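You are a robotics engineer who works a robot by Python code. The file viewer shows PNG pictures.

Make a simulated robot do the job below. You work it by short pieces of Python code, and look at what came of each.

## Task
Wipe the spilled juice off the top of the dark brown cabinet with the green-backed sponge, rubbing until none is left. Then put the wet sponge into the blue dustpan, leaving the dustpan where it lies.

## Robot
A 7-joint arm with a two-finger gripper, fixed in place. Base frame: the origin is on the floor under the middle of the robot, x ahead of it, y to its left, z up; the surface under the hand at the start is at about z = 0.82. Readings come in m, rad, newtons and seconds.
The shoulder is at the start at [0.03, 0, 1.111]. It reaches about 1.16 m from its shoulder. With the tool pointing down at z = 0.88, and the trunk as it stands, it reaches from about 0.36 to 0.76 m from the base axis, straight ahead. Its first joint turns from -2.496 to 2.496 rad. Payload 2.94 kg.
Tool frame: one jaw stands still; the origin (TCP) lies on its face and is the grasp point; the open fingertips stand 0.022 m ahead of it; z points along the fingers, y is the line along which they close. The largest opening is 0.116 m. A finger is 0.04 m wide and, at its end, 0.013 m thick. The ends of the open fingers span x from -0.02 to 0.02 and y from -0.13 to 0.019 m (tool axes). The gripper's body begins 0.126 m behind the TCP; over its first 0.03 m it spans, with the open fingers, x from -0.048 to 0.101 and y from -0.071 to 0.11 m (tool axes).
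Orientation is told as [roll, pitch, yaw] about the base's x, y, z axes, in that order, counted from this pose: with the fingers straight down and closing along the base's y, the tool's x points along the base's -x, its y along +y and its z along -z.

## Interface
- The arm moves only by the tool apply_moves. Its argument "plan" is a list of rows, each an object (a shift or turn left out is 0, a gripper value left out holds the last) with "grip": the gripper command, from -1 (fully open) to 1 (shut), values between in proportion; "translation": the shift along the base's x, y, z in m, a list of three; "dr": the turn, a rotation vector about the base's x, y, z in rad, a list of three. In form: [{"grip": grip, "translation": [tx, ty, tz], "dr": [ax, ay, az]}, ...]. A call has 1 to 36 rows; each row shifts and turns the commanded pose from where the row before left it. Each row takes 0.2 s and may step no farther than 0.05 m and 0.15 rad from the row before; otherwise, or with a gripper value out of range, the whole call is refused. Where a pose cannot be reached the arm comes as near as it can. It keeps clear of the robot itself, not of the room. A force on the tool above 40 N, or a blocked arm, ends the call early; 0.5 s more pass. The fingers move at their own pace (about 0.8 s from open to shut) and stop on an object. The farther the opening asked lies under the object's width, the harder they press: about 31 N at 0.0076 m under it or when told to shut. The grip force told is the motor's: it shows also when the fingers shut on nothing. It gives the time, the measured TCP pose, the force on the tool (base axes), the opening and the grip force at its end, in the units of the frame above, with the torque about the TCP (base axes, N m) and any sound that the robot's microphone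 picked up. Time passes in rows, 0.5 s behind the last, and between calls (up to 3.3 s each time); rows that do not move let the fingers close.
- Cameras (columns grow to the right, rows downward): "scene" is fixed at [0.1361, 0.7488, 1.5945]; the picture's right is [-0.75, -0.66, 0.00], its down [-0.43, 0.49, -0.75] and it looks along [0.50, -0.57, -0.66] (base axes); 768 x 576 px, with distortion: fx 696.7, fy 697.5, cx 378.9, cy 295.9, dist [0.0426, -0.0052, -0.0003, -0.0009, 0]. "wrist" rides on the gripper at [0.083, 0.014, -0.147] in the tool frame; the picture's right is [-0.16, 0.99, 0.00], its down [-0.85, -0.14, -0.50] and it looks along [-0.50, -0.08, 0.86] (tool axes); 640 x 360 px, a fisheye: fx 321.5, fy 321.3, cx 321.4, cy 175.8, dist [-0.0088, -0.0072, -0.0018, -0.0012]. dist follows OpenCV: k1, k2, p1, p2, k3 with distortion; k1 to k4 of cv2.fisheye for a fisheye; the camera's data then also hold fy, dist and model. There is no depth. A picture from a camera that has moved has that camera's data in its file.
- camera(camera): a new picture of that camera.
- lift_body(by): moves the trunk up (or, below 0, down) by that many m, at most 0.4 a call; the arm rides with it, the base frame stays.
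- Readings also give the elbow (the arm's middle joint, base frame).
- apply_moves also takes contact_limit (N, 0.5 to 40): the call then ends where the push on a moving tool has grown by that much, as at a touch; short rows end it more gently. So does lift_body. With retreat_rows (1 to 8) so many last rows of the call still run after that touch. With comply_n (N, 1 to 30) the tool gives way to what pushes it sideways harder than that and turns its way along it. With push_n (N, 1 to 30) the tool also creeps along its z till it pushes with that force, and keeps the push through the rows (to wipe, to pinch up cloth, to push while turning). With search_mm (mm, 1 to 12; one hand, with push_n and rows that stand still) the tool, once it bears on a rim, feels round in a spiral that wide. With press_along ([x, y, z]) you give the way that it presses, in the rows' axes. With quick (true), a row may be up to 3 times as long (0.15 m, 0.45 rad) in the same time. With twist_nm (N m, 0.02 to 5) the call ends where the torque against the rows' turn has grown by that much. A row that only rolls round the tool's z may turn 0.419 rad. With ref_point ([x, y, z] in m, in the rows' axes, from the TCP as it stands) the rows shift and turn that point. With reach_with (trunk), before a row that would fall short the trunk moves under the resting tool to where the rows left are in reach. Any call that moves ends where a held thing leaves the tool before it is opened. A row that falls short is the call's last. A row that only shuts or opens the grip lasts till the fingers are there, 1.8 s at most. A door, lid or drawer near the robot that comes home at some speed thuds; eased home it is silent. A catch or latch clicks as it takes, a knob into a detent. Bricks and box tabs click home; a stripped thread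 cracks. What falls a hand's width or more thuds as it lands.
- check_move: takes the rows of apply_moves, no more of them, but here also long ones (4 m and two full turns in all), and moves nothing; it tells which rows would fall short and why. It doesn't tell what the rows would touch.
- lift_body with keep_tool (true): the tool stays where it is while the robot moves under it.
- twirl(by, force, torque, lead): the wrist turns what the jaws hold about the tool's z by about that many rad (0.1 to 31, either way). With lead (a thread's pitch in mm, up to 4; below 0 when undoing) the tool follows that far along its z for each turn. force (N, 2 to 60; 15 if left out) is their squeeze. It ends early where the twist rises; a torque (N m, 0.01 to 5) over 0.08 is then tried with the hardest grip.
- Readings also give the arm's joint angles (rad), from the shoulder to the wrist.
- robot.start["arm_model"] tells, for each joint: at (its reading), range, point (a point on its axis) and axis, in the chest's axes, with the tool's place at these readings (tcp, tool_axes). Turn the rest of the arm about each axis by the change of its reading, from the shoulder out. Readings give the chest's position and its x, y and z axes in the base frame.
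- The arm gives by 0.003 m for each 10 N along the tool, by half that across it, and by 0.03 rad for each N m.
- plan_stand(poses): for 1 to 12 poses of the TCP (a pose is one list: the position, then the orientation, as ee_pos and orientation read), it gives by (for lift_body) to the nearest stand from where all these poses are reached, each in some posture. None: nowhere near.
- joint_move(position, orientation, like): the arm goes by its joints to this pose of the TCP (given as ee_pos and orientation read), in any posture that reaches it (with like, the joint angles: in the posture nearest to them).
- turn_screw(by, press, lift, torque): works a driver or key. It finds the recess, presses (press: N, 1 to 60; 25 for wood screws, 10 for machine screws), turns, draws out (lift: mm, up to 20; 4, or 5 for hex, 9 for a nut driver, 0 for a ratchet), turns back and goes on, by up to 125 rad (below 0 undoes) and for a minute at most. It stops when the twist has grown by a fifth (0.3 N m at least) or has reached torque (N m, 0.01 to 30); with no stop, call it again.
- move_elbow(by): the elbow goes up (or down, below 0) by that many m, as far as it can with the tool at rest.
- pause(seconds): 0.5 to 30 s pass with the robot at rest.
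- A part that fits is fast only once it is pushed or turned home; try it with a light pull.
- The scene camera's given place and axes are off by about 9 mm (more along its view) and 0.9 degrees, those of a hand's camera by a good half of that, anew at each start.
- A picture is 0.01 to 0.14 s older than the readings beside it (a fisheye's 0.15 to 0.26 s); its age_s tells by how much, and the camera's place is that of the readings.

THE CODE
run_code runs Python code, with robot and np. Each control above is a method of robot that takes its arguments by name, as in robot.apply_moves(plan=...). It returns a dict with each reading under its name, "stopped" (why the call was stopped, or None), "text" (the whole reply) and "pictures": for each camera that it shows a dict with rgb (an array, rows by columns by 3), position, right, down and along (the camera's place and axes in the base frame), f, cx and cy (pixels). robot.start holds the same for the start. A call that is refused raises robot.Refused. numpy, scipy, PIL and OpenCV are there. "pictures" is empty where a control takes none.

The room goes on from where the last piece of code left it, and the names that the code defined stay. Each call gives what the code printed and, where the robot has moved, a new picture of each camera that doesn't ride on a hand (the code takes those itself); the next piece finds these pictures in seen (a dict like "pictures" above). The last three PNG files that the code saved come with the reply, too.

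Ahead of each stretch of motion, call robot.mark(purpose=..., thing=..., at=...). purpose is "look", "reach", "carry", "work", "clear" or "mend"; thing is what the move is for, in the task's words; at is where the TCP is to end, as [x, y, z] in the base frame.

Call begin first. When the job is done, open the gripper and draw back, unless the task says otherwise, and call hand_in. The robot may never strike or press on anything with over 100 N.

Request:
begin()

```text
The code runs in /workdir/runs/start0.
time: 0.0
ee_pos: [0.6477, 0.077, 1.1673]
orientation: [0.001, 0.001, -0.001]
force: [0.7, -0.4, -0.1]
moment: [0.01, 0.0, -0.01]
finger_gap: 0.116
finger_force: 0.0
joint angles: [0.178, 0.283, -0.199, 0.161, 0.26, 0.536, 0.138]
elbow: [0.4229, 0.0442, 1.5164]
trunk travel left (down, up): [-0.289, 0.201]
chest position: [0.0029, 0.0001, 1.194]
chest axes: [[1.0, -0.0004, -0.0021], [0.0004, 1.0, -0.0002], [0.0021, 0.0002, 1.0]]
at 0 s; pictures: scene
```

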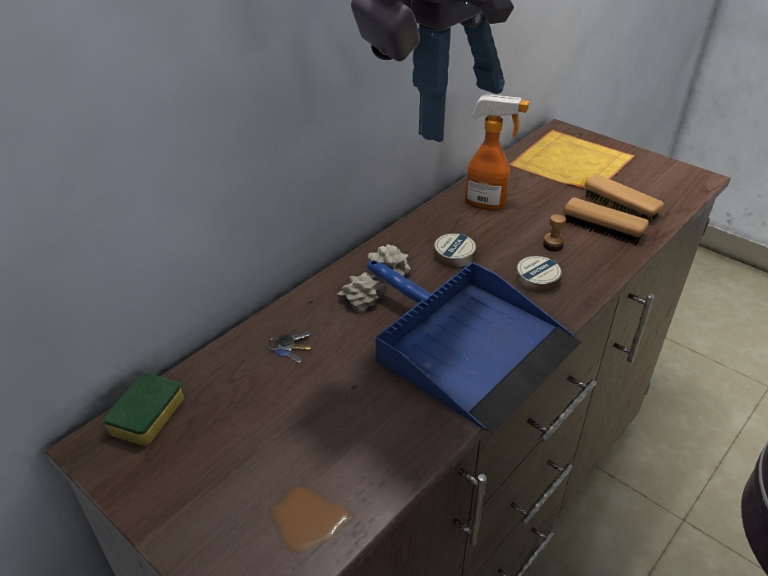

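```python
from PIL import Image
import cv2
print(robot.start.keys())
print(robot.start['arm_model'])
s=robot.camera(camera='scene'); w=robot.camera(camera='wrist')
S=s['pictures']['scene']; W=w['pictures']['wrist']
print({k:v for k,v in S.items() if k!='rgb'}); print({k:v for k,v in W.items() if k!='rgb'})
Image.fromarray(S['rgb']).resize((1536,1152),Image.LANCZOS).save('s.png')
Image.fromarray(W['rgb']).resize((1280,720),Image.LANCZOS).save('w.png')
```

```text
dict_keys(['stopped', 'text', 'time', 'ee_pos', 'orientation', 'force', 'moment', 'finger_gap', 'finger_force', 'joint angles', 'elbow', 'trunk travel left (down, up)', 'chest position', 'chest axes', 'pictures', 'arm_model'])
{'at': [0.1782, 0.28257, -0.19967, 0.16109, 0.2604, 0.53547, 0.13875], 'range': [[-2.46091, 2.46091], [-0.41888, 0.64577], [-0.62832, 0.62832], [-0.29671, 0.64577], [-2.86234, 2.86234], [-0.68068, 0.68068], [-3.00197, 3.00197]], 'point': [[0.0276, -0.0002, -0.084], [0.0818, -0.0101, 0.1242], [0.1836, -0.0148, 0.2138], [0.4202, 0.0455, 0.325], [0.4877, 0.0549, 0.3277], [0.642, 0.0763, 0.2391], [0.6422, 0.0763, 0.1791]], 'axis': [[0.0021, 0.0002, -1.0], [0.5318, 2.9525, 0.0018], [1.306, -0.2343, -1.4965], [-0.4924, 3.8336, -1.03], [0.9897, 0.1377, 0.0393], [-0.4133, 2.9714, -0.0009], [0.0035, 0.0002, -1.0]], 'slides': [False, False, False, False, False, False, False], 'tcp': [0.6429, 0.0764, -0.0239], 'tool_axes': [[-1.0, 0.0005, -0.0035], [0.0005, 1.0, 0.0002], [0.0035, 0.0002, -1.0]]}
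{'position': array([0.1361, 0.7488, 1.5945]), 'right': array([-0.7517, -0.6595,  0.    ]), 'down': array([-0.433 ,  0.4935, -0.7543]), 'along': array([ 0.4975, -0.567 , -0.6565]), 'f': 696.7, 'cx': 378.9, 'cy': 295.9, 'fy': 697.5, 'dist': array([ 0.0426, -0.0052, -0.0003, -0.0009,  0.    ]), 'model': 'radial', 'age_s': 0.038}
{'position': array([0.5638, 0.0907, 1.3151]), 'right': array([ 0.167 ,  0.9859, -0.001 ]), 'down': array([ 0.8528, -0.144 ,  0.5021]), 'along': array([ 0.4949, -0.0847, -0.8649]), 'f': 321.5, 'cx': 321.4, 'cy': 175.8, 'fy': 321.3, 'dist': array([-0.0088, -0.0072, -0.0018, -0.0012]), 'model': 'fisheye', 'age_s': 0.205}
at 0 s; pictures: s.png, w.png
```

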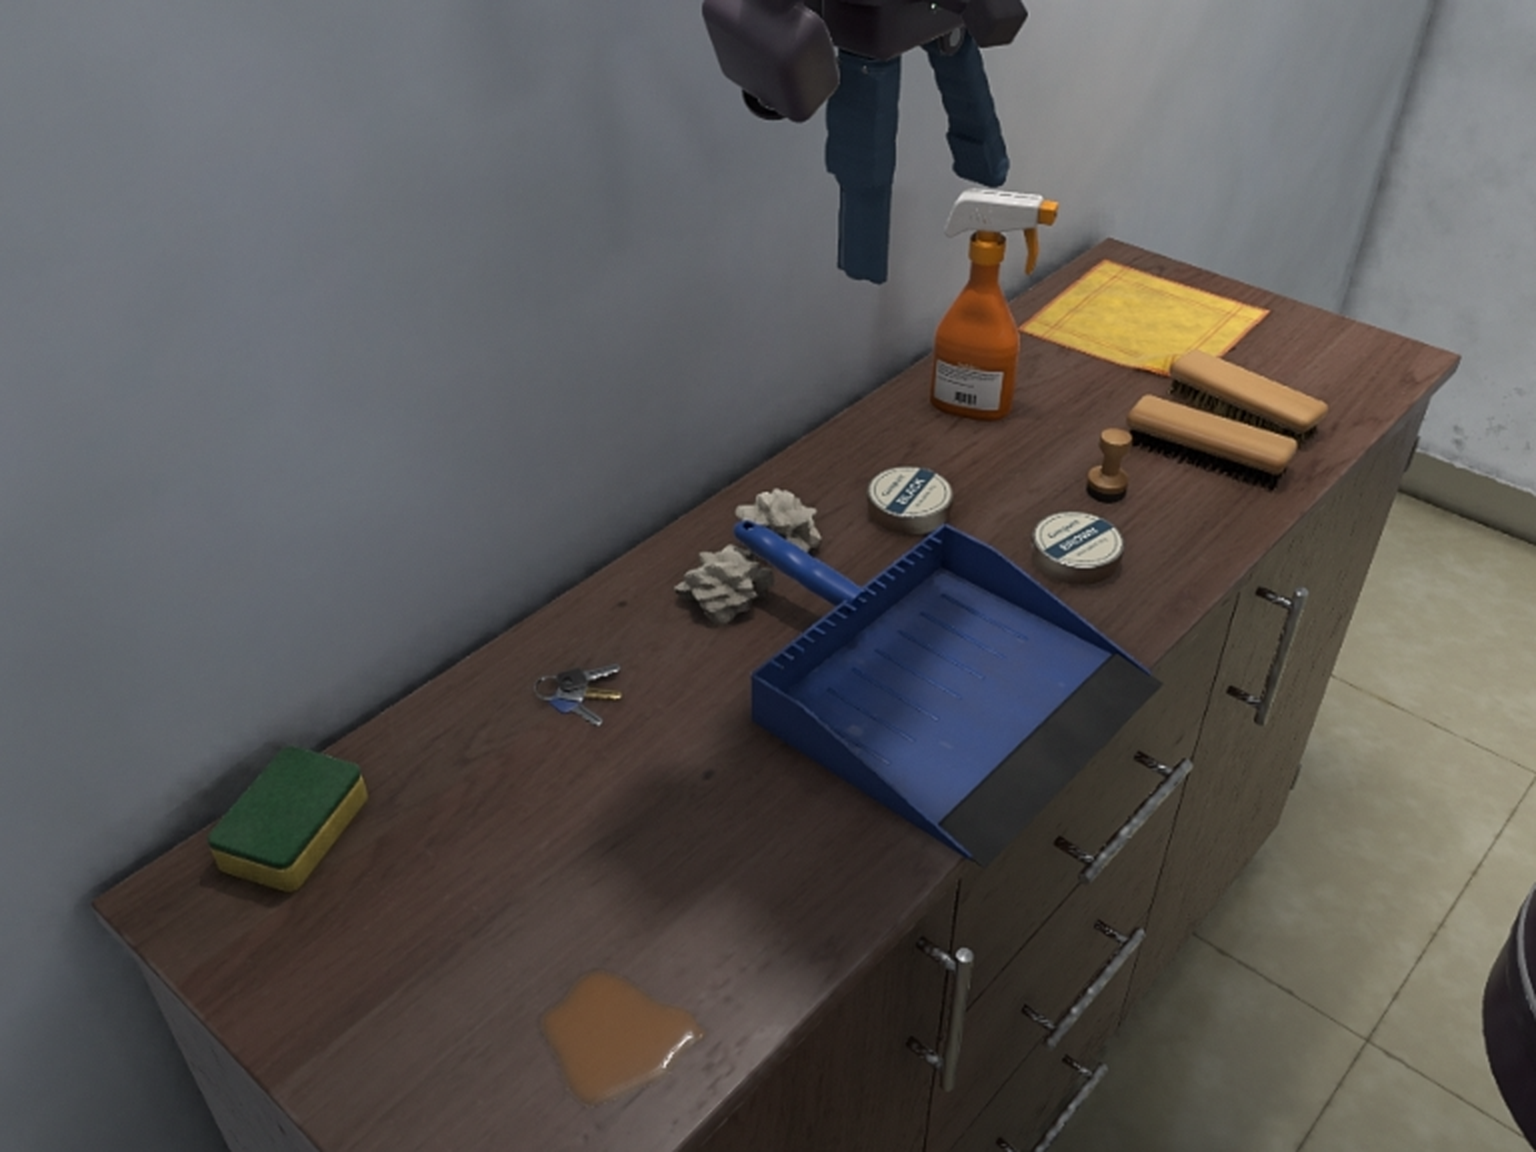

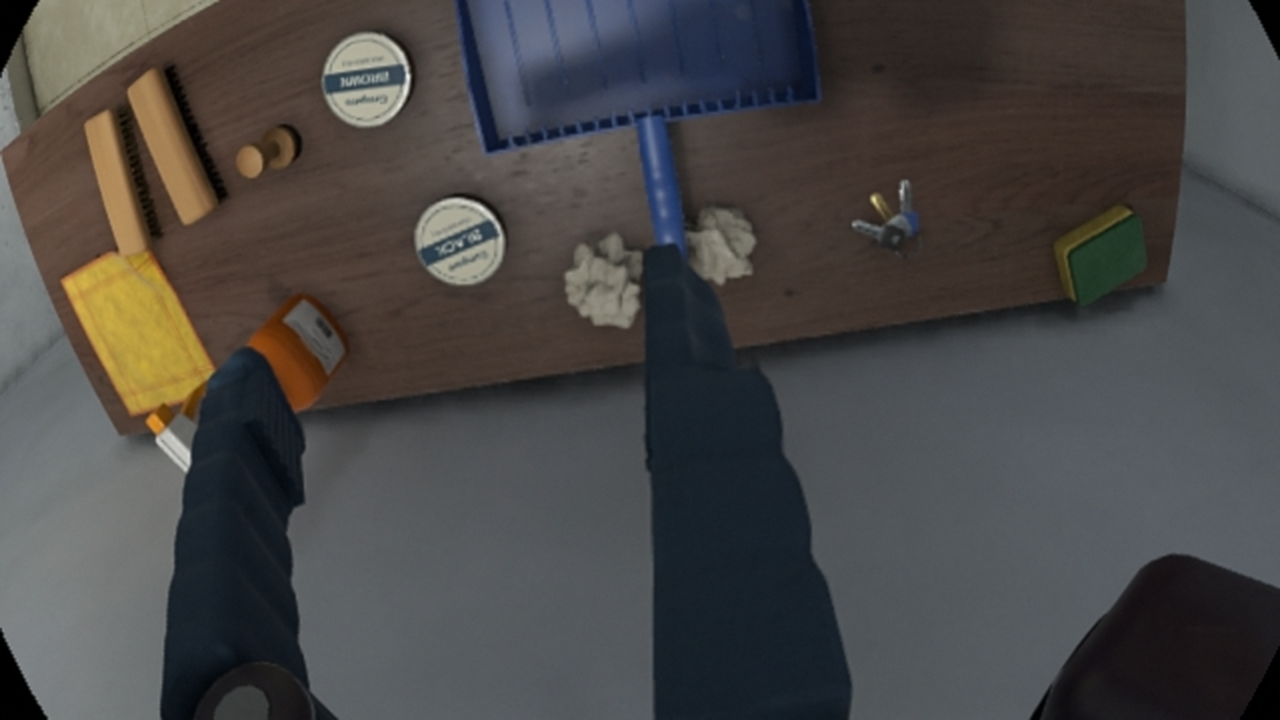

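```python
from scipy.spatial.transform import Rotation as Rot
np.set_printoptions(precision=4,suppress=True)
def K(C): return np.array([[C['f'],0,C['cx']],[0,C['fy'],C['cy']],[0,0,1.]])
def Rm(C): return np.array([C['right'],C['down'],C['along']]).T
def ray(C,u,v):
    p=np.array([[[u,v]]],float)
    if C['model']=='fisheye': n=cv2.fisheye.undistortPoints(p,K(C),np.array(C['dist'],float))[0,0]
    else: n=cv2.undistortPoints(p,K(C),np.array(C['dist'],float))[0,0]
    d=Rm(C)@np.array([n[0],n[1],1]); return d/np.linalg.norm(d)
def onz(C,u,v,z):
    d=ray(C,u,v); return C['position']+d*(z-C['position'][2])/d[2]
def proj(C,P):
    q=(np.atleast_2d(P)-C['position'])@Rm(C)
    if C['model']=='fisheye': return cv2.fisheye.projectPoints(q[None],np.zeros(3),np.zeros(3),K(C),np.array(C['dist'],float))[0].reshape(-1,2)
    return cv2.projectPoints(q,np.zeros(3),np.zeros(3),K(C),np.array(C['dist'],float))[0].reshape(-1,2)
def tri(obs):
    A=np.zeros((3,3));b=np.zeros(3)
    for C,u,v in obs:
        d=ray(C,u,v);M=np.eye(3)-np.outer(d,d);A+=M;b+=M@C['position']
    P=np.linalg.solve(A,b)
    return P,[round(float(np.linalg.norm(np.cross(ray(C,u,v),P-C['position']))),4) for C,u,v in obs]
def crop(C,x0,y0,x1,y1,k,name):
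    im=Image.fromarray(C['rgb'][y0:y1,x0:x1]).resize(((x1-x0)*k,(y1-y0)*k),Image.BICUBIC); im.save(name)
h=lambda a:(a+.5)/2-.5
for n,a,b in [('knot',(708,775),(878,68)),('knot2',(622,603),(789,293)),('corner',(93,904),(1166,282)),('far corner',(1108,238),(120,434)),('fc2',(1461,358),(2,152)),('pan c',(753,675),(820,100)),('pan c2',(946,524),(487,153)),('black',(910,492),(460,242))]:
    print(n,tri([(S,h(a[0]),h(a[1])),(W,h(b[0]),h(b[1]))]), onz(S,h(a[0]),h(a[1]),.82),onz(W,h(b[0]),h(b[1]),.82))
crop(S,90,355,200,455,9,'s.png'); crop(W,510,85,600,165,10,'w.png'); crop(S,240,460,400,576,7,'j.png')
S0=S;W0=W
```

```text
knot (array([0.6194, 0.2616, 0.8235]), [0.0054, 0.0054]) [0.616  0.2579 0.82  ] [0.6247 0.2657 0.82  ]
knot2 (array([0.7994, 0.172 , 0.8288]), [0.0058, 0.0058]) [0.7999 0.1655 0.82  ] [0.8099 0.1759 0.82  ]
corner (array([0.8485, 0.6116, 0.8242]), [0.0034, 0.0034]) [0.8478 0.6105 0.82  ] [0.8548 0.6191 0.82  ]
far corner (array([ 0.8856, -0.7616,  0.7631]), [0.0115, 0.0115]) [ 0.8328 -0.6749  0.82  ] [ 0.8555 -0.6594  0.82  ]
fc2 (array([ 0.4355, -0.7451,  0.7746]), [0.0079, 0.0079]) [ 0.4191 -0.6775  0.82  ] [ 0.4496 -0.6622  0.82  ]
pan c (array([0.6321, 0.1988, 0.8719]), [0.0066, 0.0066]) [0.6604 0.1576 0.82  ] [0.6468 0.2151 0.82  ]
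pan c2 (array([ 0.6305, -0.0393,  0.8719]), [0.009, 0.009]) [ 0.6579 -0.1011  0.82  ] [ 0.6469 -0.0492  0.82  ]
black (array([ 0.7004, -0.0866,  0.8449]), [0.009, 0.009]) [ 0.7107 -0.1182  0.82  ] [ 0.7161 -0.0916  0.82  ]
at 0 s; pictures: s.png, w.png, j.png
```

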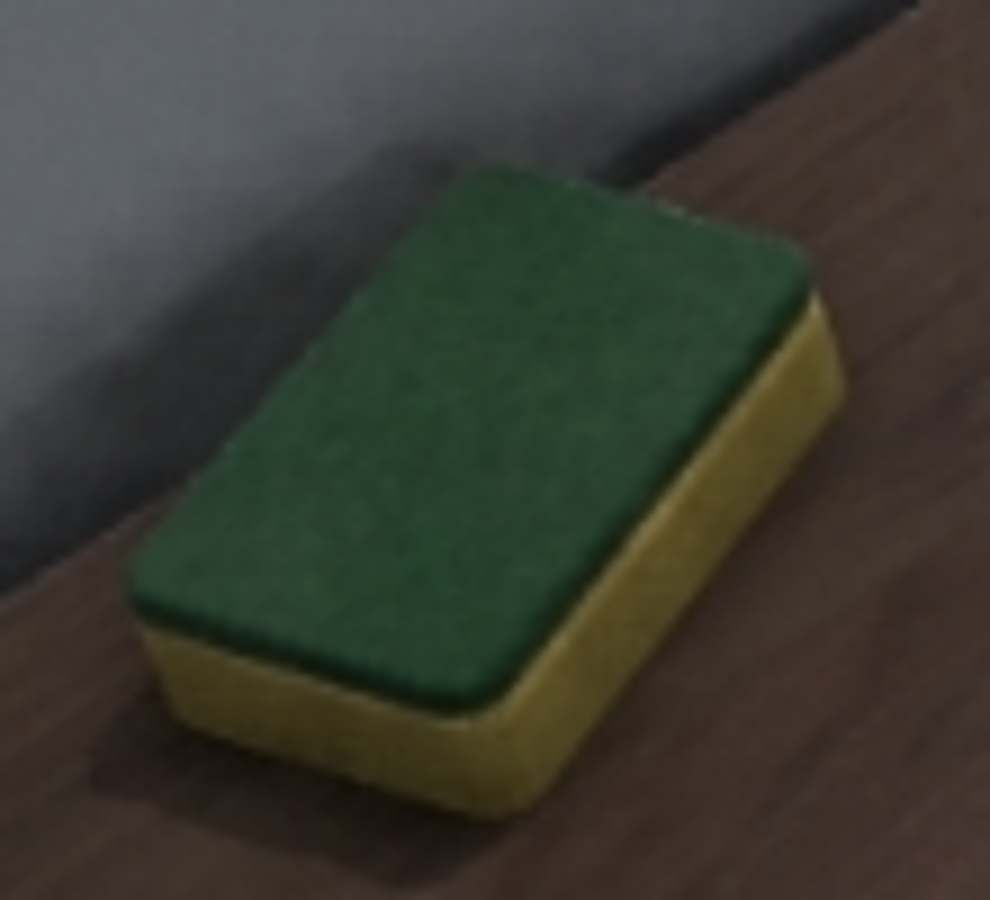

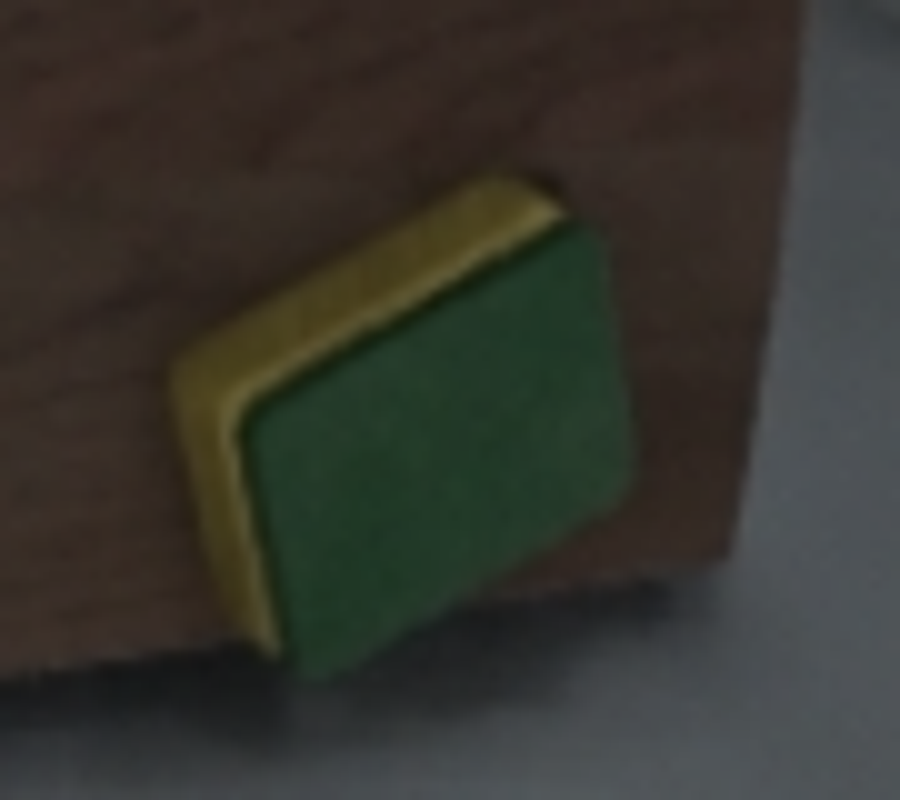

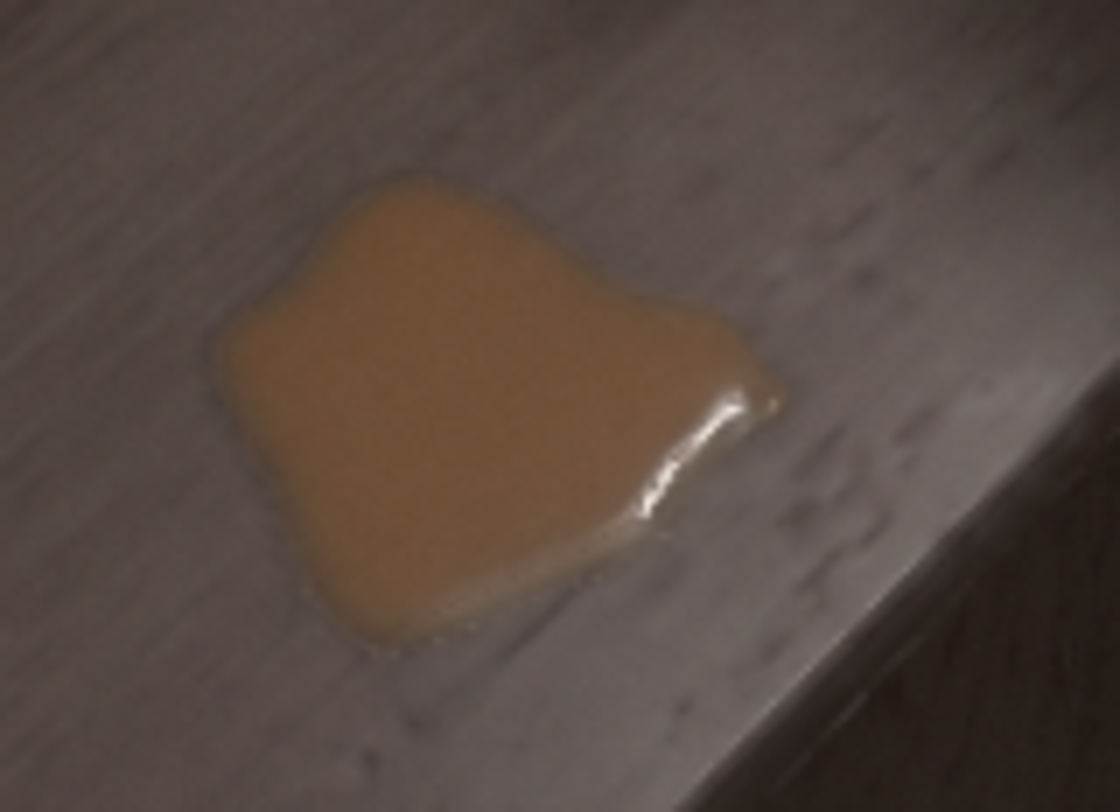

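```python
def c2p(x0,y0,k,a): return (x0+(a[0]+.5)/k-.5,y0+(a[1]+.5)/k-.5)
sc=[(115,590),(480,150),(830,250),(475,705)]; wc=[(645,495),(295,695),(245,415),(600,215)]
for a,b in zip(sc,wc):
    a=c2p(90,355,9,a);b=c2p(510,85,10,b)
    print(tri([(S,*a),(W,*b)]),onz(S,*a,.852),onz(W,*b,.852))
for a in [(175,720),(505,830),(850,395)]: print('bottom',onz(S,*c2p(90,355,9,a),.82))
print('juice')
for a in [(215,345),(290,280),(410,170),(500,195),(610,285),(720,315),(790,400),(650,535),(380,650),(310,570)]: print(onz(S,*c2p(240,460,7,a),.82))
print('edge')
for a in [(680,1150),(960,862),(1461,358),(325,1150),(93,904),(500,635),(900,378)]: print(onz(S,h(a[0]),h(a[1]),.82))
print('pan')
for a in [(753,722),(983,866),(1160,682),(940,822),(1115,655),(943,568)]: print(onz(S,h(a[0]),h(a[1]),.82))
def top(C,x0,x1,y0,y1,z,res=0.001):
    xs=np.arange(x1,x0,-res);ys=np.arange(y1,y0,-res)
    X,Y=np.meshgrid(xs,ys,indexing='ij');P=np.stack([X,Y,np.full_like(X,z)],-1).reshape(-1,3)
    uv=proj(C,P).reshape(len(xs),len(ys),2).astype(np.float32)
    return cv2.remap(C['rgb'],uv[...,0],uv[...,1],cv2.INTER_CUBIC)
Image.fromarray(top(S,.35,.95,-.3,.7,.82)).save('s.png');Image.fromarray(top(W,.35,.95,-.3,.7,.82)).save('w.png')
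```

```text
(array([0.8099, 0.5435, 0.8581]), [0.0041, 0.0041]) [0.81   0.5417 0.852 ] [0.8178 0.553  0.852 ]
(array([0.8444, 0.4566, 0.8566]), [0.0029, 0.0029]) [0.8449 0.4549 0.852 ] [0.8505 0.4624 0.852 ]
(array([0.7844, 0.4339, 0.8577]), [0.0029, 0.0029]) [0.7857 0.4314 0.852 ] [0.7903 0.4402 0.852 ]
(array([0.752 , 0.521 , 0.8566]), [0.0032, 0.0032]) [0.7518 0.5193 0.852 ] [0.7572 0.528  0.852 ]
bottom [0.8101 0.5407 0.82  ]
bottom [0.7551 0.52   0.82  ]
bottom [0.7858 0.4346 0.82  ]
juice
[0.558  0.4735 0.82  ]
[0.5577 0.4558 0.82  ]
[0.558  0.4257 0.82  ]
[0.5418 0.4185 0.82  ]
[0.5134 0.4186 0.82  ]
[0.4943 0.41   0.82  ]
[0.4733 0.4141 0.82  ]
[0.4739 0.4489 0.82  ]
[0.4936 0.494  0.82  ]
[0.5133 0.4919 0.82  ]
edge
[0.4337 0.478  0.82  ]
[0.4309 0.2012 0.82  ]
[ 0.4191 -0.6775  0.82  ]
[0.5881 0.6117 0.82  ]
[0.8478 0.6105 0.82  ]
[0.8465 0.2588 0.82  ]
[ 0.8344 -0.2676  0.82  ]
pan
[0.6265 0.196  0.82  ]
[0.4171 0.1935 0.82  ]
[ 0.4148 -0.0478  0.82  ]
[0.462  0.1815 0.82  ]
[ 0.457  -0.0515  0.82  ]
[ 0.6242 -0.0493  0.82  ]
at 0 s; pictures: s.png, w.png
```

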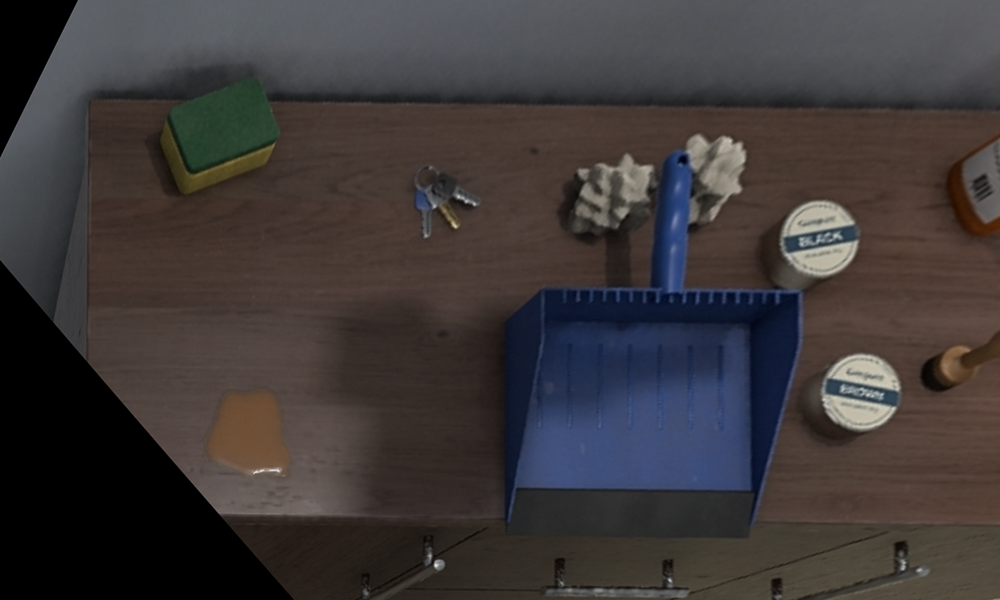

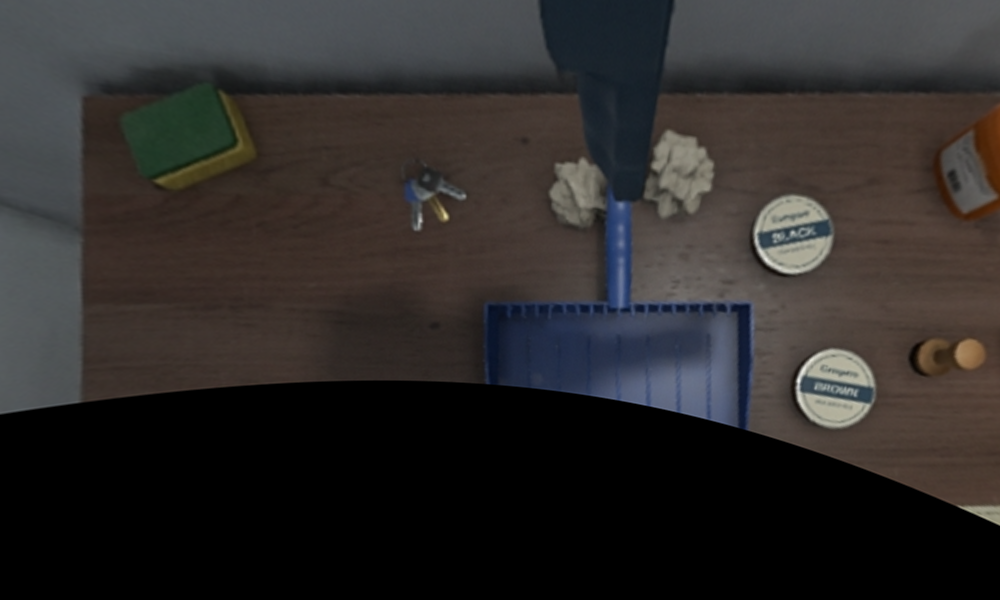

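```python
crop(S,340,0,540,160,6,'s.png')
im=np.clip((W['rgb']/255.)**0.55*255,0,255).astype(np.uint8)
Image.fromarray(im).resize((1600,900),Image.BICUBIC).save('w.png')
R0=np.diag([-1.,1,-1])
def Rtool(o): return Rot.from_euler('xyz',o).as_matrix()@R0
def ori(R): return Rot.from_matrix(R@R0.T).as_euler('xyz')
p0=np.array(robot.start['ee_pos']);Rt0=Rtool(robot.start['orientation'])
for n,a,b in [('fixed',(865,278),(660,248)),('moving',(985,180),(245,350))]:
    P,e=tri([(S,h(a[0]),h(a[1])),(W,h(b[0]),h(b[1]))]);print(n,P,e,Rt0.T@(P-p0))
for name,pos,yaw in [('C',[0.783,0.534,0.85],21.4),('B',[0.77,0.478,0.85],111.4),('A',[0.83,0.50,0.85],-68.6),('C2',[0.817,0.446,0.85],-158.6)]:
    for t in [0,10,20,30,40]:
        R=Rot.from_rotvec(-np.radians(t)*np.array([-.365,.931,0])).as_matrix()@Rtool([0,0,np.radians(yaw)])
        r=robot.plan_stand(poses=[list(pos)+list(ori(R))])
        print(name,t,R[:,2],r['text'])
```

```text
fixed [0.6263 0.0845 1.1504] [0.0001, 0.0001] [0.0214 0.0075 0.017 ]
moving [ 0.6222 -0.0384  1.1756] [0.0022, 0.0022] [ 0.0254 -0.1155 -0.0084]
C 0 [ 0.  0. -1.] by: None
C 10 [ 0.1617  0.0634 -0.9848] by: None
C 20 [ 0.3184  0.1248 -0.9397] by: None
C 30 [ 0.4655  0.1825 -0.866 ] by: None
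C 40 [ 0.5984  0.2346 -0.766 ] by: None
B 0 [ 0.  0. -1.] by: None
B 10 [ 0.1617  0.0634 -0.9848] by: None
B 20 [ 0.3184  0.1248 -0.9397] by: None
B 30 [ 0.4655  0.1825 -0.866 ] by: -0.1
B 40 [ 0.5984  0.2346 -0.766 ] by: 0.0
A 0 [ 0.  0. -1.] by: None
A 10 [ 0.1617  0.0634 -0.9848] by: None
A 20 [ 0.3184  0.1248 -0.9397] by: None
A 30 [ 0.4655  0.1825 -0.866 ] by: None
A 40 [ 0.5984  0.2346 -0.766 ] by: None
C2 0 [ 0.  0. -1.] by: None
C2 10 [ 0.1617  0.0634 -0.9848] by: None
C2 20 [ 0.3184  0.1248 -0.9397] by: None
C2 30 [ 0.4655  0.1825 -0.866 ] by: None
C2 40 [ 0.5984  0.2346 -0.766 ] by: 0.0
at 0 s; pictures: scene, s.png, w.png
```

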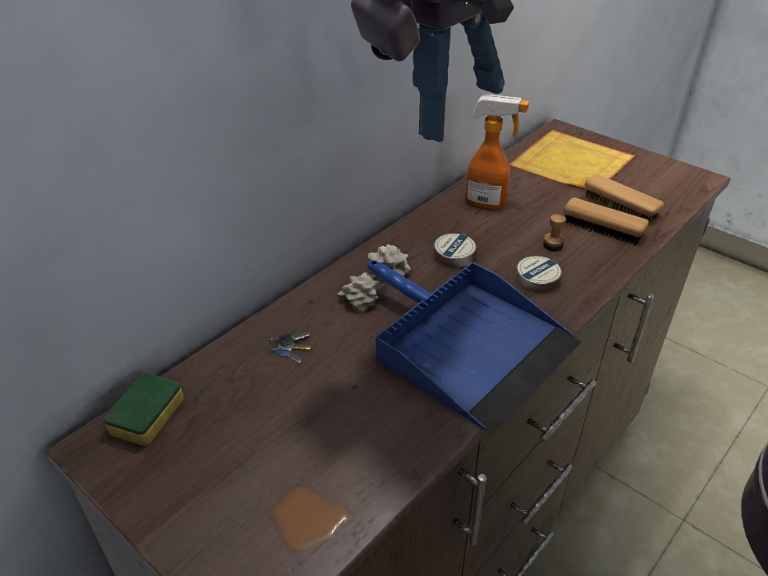

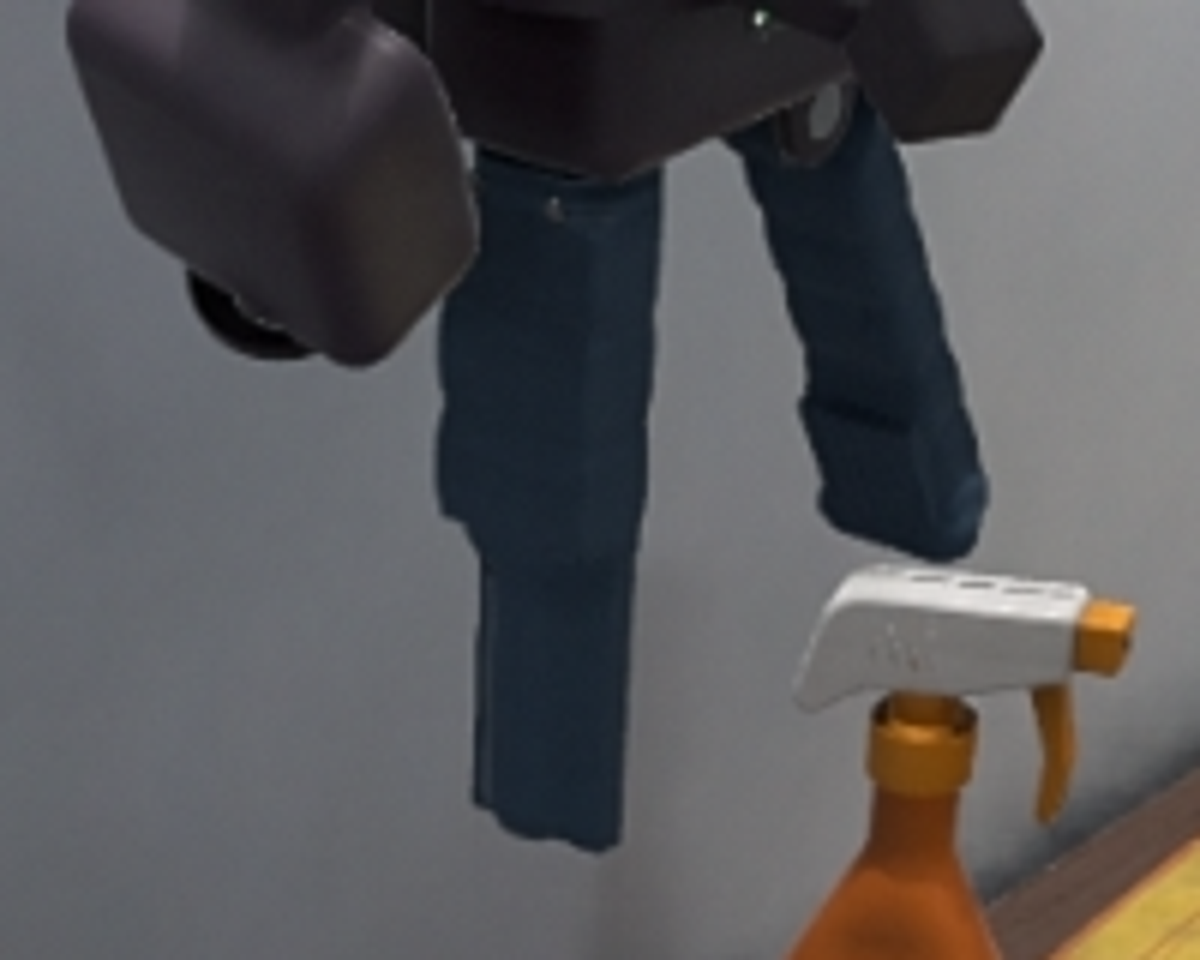

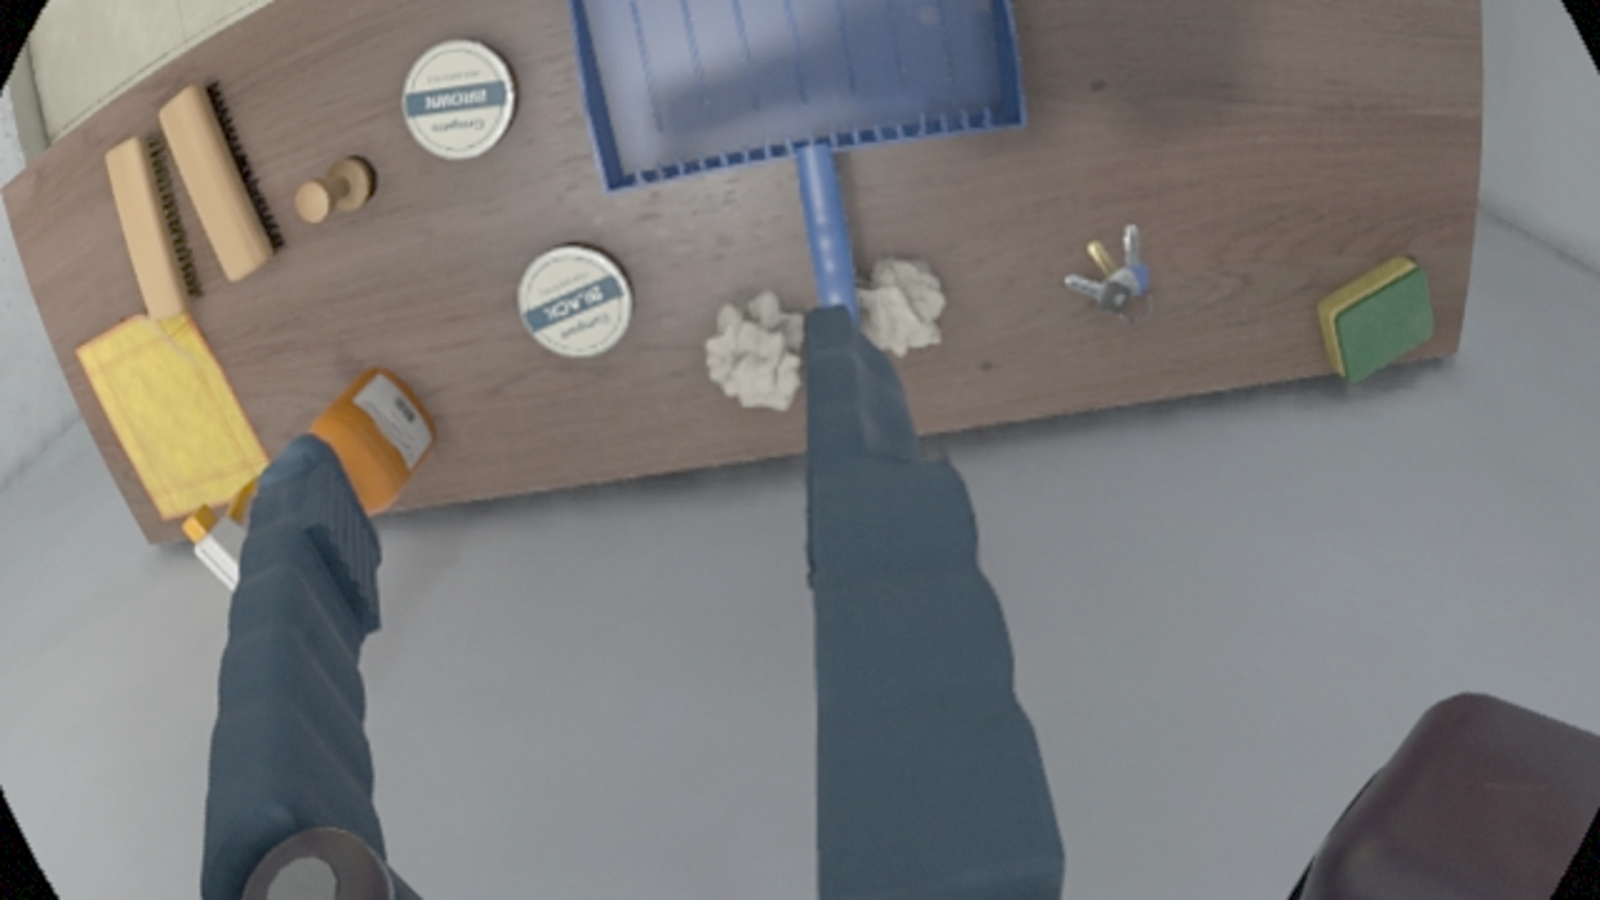

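```python
def chk(pos,R,p=None,Rc=None):
    p=p0 if p is None else p; Rc=Rt0 if Rc is None else Rc
    return robot.check_move(plan=[dict(translation=list(np.array(pos)-p),dr=list(Rot.from_matrix(R@Rc.T).as_rotvec()))])
for x in [.66,.68,.7,.72,.74,.76,.78]:
    r=chk([x,0,.88],R0);print(x,r['text'],robot.plan_stand(poses=[[x,0,.88,0,0,0]])['text'])
print(r)
for name,pos,yaw in [('C',[0.783,0.534,0.85],21.4),('B',[0.77,0.478,0.85],111.4),('A',[0.83,0.50,0.85],-68.6),('C2',[0.817,0.446,0.85],-158.6)]:
    for t in [25,30,35,40,45,50,55,60,70]:
        R=Rot.from_rotvec(-np.radians(t)*np.array([-.365,.931,0])).as_matrix()@Rtool([0,0,np.radians(yaw)])
        r=robot.plan_stand(poses=[list(pos)+list(ori(R))])
        print(name,t,r['text'],chk(pos,R)['text'])
```

```text
0.66 every row is in reach by: 0.0
0.68 every row is in reach by: 0.0
0.7 every row is in reach by: 0.0
0.72 every row is in reach by: 0.0
0.74 every row is in reach by: 0.0
0.76 every row is in reach by: 0.0
0.78 would fall short: row 1 (row 1: the arm can't take that pose from this posture; short by 0.043 m and 0.0 rad; no clear posture reaches the last pose from here; it does with the tool turned by [0.192, -0.192, 0.0] rad about the base axes; with reach_with the robot looks for a place from which the rows are in reach) by: None
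{'stopped': None, 'text': "would fall short: row 1 (row 1: the arm can't take that pose from this posture; short by 0.043 m and 0.0 rad; no clear posture reaches the last pose from here; it does with the tool turned by [0.192, -0.192, 0.0] rad about the base axes; with reach_with the robot looks for a place from which the rows are in reach)", 'would fall short': "row 1 (row 1: the arm can't take that pose from this posture; short by 0.043 m and 0.0 rad; no clear posture reaches the last pose from here; it does with the tool turned by [0.192, -0.192, 0.0] rad about the base axes; with reach_with the robot looks for a place from which the rows are in reach)", 'pictures': {}}
C 25 by: None would fall short: row 1 (row 1: the arm can't take that pose from this posture; short by 0.148 m and 0.14 rad; no clear posture reaches the last pose from here; it does with the tool turned by [0.454, -0.227, 0.157] rad about the base axes; with reach_with the robot looks for a place from which the rows are in reach)
C 30 by: None would fall short: row 1 (row 1: the arm can't take that pose from this posture; short by 0.106 m and 0.122 rad; no clear posture reaches the last pose from here; it does with the tool turned by [0.436, -0.227, 0.192] rad about the base axes; with reach_with the robot looks for a place from which the rows are in reach)
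C 35 by: None would fall short: row 1 (row 1: joint 2 at its end (1 is at the shoulder); short by 0.069 m and 0.087 rad; no clear posture reaches the last pose from here; it does with the tool turned by [0.209, -0.122, 0.105] rad about the base axes; with reach_with the robot looks for a place from which the rows are in reach)
C 40 by: None would fall short: row 1 (row 1: joint 2 at its end (1 is at the shoulder); short by 0.036 m and 0.052 rad; the last pose is in reach with the trunk moved by -0.15 m; with reach_with the robot looks for a place from which the rows are in reach)
C 45 by: -0.1 would fall short: row 1 (row 1: joint 2 at its end (1 is at the shoulder); short by 0.012 m and 0.017 rad; the last pose is in reach with the trunk moved by -0.05 m; with reach_with the robot looks for a place from which the rows are in reach)
C 50 by: 0.0 every row is in reach
C 55 by: -0.1 every row is in reach
C 60 by: 0.0 every row is in reach
C 70 by: 0.0 every row is in reach
B 25 by: None would fall short: row 1 (row 1: the arm can't take that pose from this posture; short by 0.062 m and 0.227 rad; no clear posture reaches the last pose from here; it does with the tool turned by [0.087, -0.244, 0.0] rad about the base axes; with reach_with the robot looks for a place from which the rows are in reach)
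B 30 by: -0.1 would fall short: row 1 (row 1: joint 2 at its end (1 is at the shoulder); short by 0.019 m and 0.07 rad; the last pose is in reach with the trunk moved by -0.1 m; with reach_with the robot looks for a place from which the rows are in reach)
B 35 by: 0.0 every row is in reach
B 40 by: 0.0 every row is in reach
B 45 by: 0.0 every row is in reach
B 50 by: 0.0 every row is in reach
B 55 by: 0.0 every row is in reach
B 60 by: 0.0 every row is in reach
B 70 by: 0.0 every row is in reach
A 25 by: None would fall short: row 1 (row 1: the arm can't take that pose from this posture; short by 0.176 m and 0.401 rad; no clear posture reaches the last pose from here; with reach_with the robot looks for a place from which the rows are in reach)
A 30 by: None would fall short: row 1 (row 1: the arm can't take that pose from this posture; short by 0.133 m and 0.297 rad; no clear posture reaches the last pose from here; with reach_with the robot looks for a place from which the rows are in reach)
A 35 by: None would fall short: row 1 (row 1: the arm can't take that pose from this posture; short by 0.095 m and 0.209 rad; no clear posture reaches the last pose from here; with reach_with the robot looks for a place from which the rows are in reach)
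A 40 by: None would fall short: row 1 (row 1: joint 2 at its end (1 is at the shoulder); short by 0.062 m and 0.157 rad; no clear posture reaches the last pose from here; with reach_with the robot looks for a place from which the rows are in reach)
A 45 by: -0.2 would fall short: row 1 (row 1: joint 2 at its end (1 is at the shoulder); short by 0.035 m and 0.087 rad; the last pose is in reach with the trunk moved by -0.15 m; with reach_with the robot looks for a place from which the rows are in reach)
A 50 by: -0.1 would fall short: row 1 (row 1: joint 2 at its end (1 is at the shoulder); short by 0.017 m and 0.052 rad; the last pose is in reach with the trunk moved by -0.05 m; with reach_with the robot looks for a place from which the rows are in reach)
A 55 by: -0.1 would fall short: row 1 (row 1: joint 2 at its end (1 is at the shoulder); short by 0.007 m and 0.017 rad; the last pose is in reach with the trunk moved by -0.05 m; with reach_with the robot looks for a place from which the rows are in reach)
A 60 by: -0.1 would fall short: row 1 (row 1: joint 2 at its end (1 is at the shoulder); short by 0.003 m and 0.0 rad; the last pose is in reach with the trunk moved by -0.05 m; with reach_with the robot looks for a place from which the rows are in reach)
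A 70 by: -0.1 would fall short: row 1 (row 1: joint 2 at its end (1 is at the shoulder); short by 0.007 m and 0.017 rad; the last pose is in reach with the trunk moved by -0.05 m; with reach_with the robot looks for a place from which the rows are in reach)
C2 25 by: None would fall short: row 1 (row 1: the arm can't take that pose from this posture; short by 0.082 m and 0.436 rad; no clear posture reaches the last pose from here; it does with the tool turned by [0.087, -0.244, 0.0] rad about the base axes; with reach_with the robot looks for a place from which the rows are in reach)
C2 30 by: None would fall short: row 1 (row 1: joint 2, 7 at its end (1 is at the shoulder); short by 0.045 m and 0.227 rad; no clear posture reaches the last pose from here; it does with the tool turned by [0.209, -0.122, 0.087] rad about the base axes; with reach_with the robot looks for a place from which the rows are in reach)
C2 35 by: None would fall short: row 1 (row 1: joint 2, 7 at its end (1 is at the shoulder); short by 0.029 m and 0.157 rad; the last pose is in reach with the trunk moved by -0.1 m; with reach_with the robot looks for a place from which the rows are in reach)
C2 40 by: 0.0 would fall short: row 1 (row 1: joint 2, 7 at its end (1 is at the shoulder); short by 0.02 m and 0.105 rad; another posture of the arm reaches the last pose; with reach_with the robot looks for a place from which the rows are in reach)
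C2 45 by: 0.0 would fall short: row 1 (row 1: joint 2, 7 at its end (1 is at the shoulder); short by 0.011 m and 0.052 rad; another posture of the arm reaches the last pose; with reach_with the robot looks for a place from which the rows are in reach)
C2 50 by: 0.0 every row is in reach
C2 55 by: 0.0 every row is in reach
C2 60 by: 0.0 every row is in reach
C2 70 by: 0.0 would fall short: row 1 (row 1: joint 2, 5 at its end (1 is at the shoulder); short by 0.016 m and 0.087 rad; another posture of the arm reaches the last pose; with reach_with the robot looks for a place from which the rows are in reach)
at 0 s; pictures: scene
```

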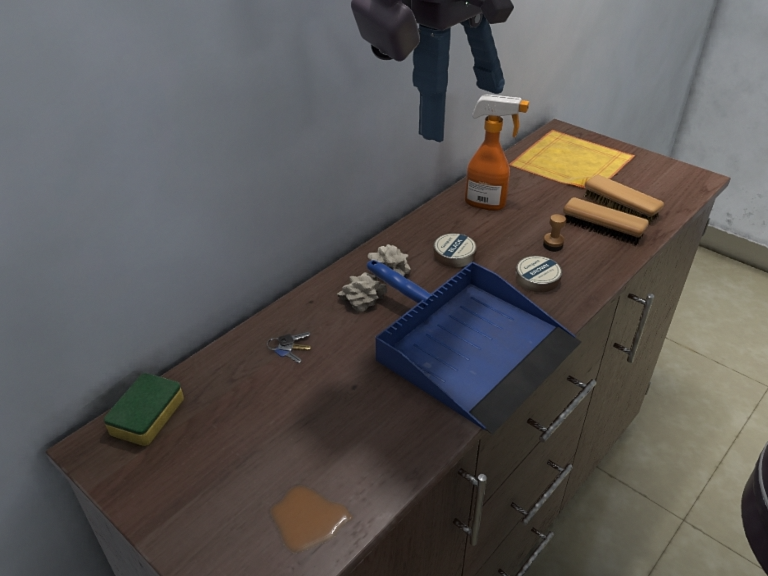

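```python
ws=np.mean([robot.camera(camera='wrist')['pictures']['wrist']['rgb'].astype(float) for _ in range(8)],0)
ss=np.mean([robot.camera(camera='scene')['pictures']['scene']['rgb'].astype(float) for _ in range(8)],0)
SREF=ss.copy()
im=np.clip((ws/110.)**0.8*255,0,255).astype(np.uint8)
Image.fromarray(im[160:360,60:200]).resize((840,1200),Image.BICUBIC).save('w.png')
Image.fromarray(im[110:360,300:450]).resize((750,1250),Image.BICUBIC).save('w2.png')
im=np.clip((ss/130.)**0.8*255,0,255).astype(np.uint8)
Image.fromarray(im[0:150,400:530]).resize((1040,1200),Image.BICUBIC).save('s.png')
```

```text
at 0 s; pictures: w.png, w2.png, s.png
```

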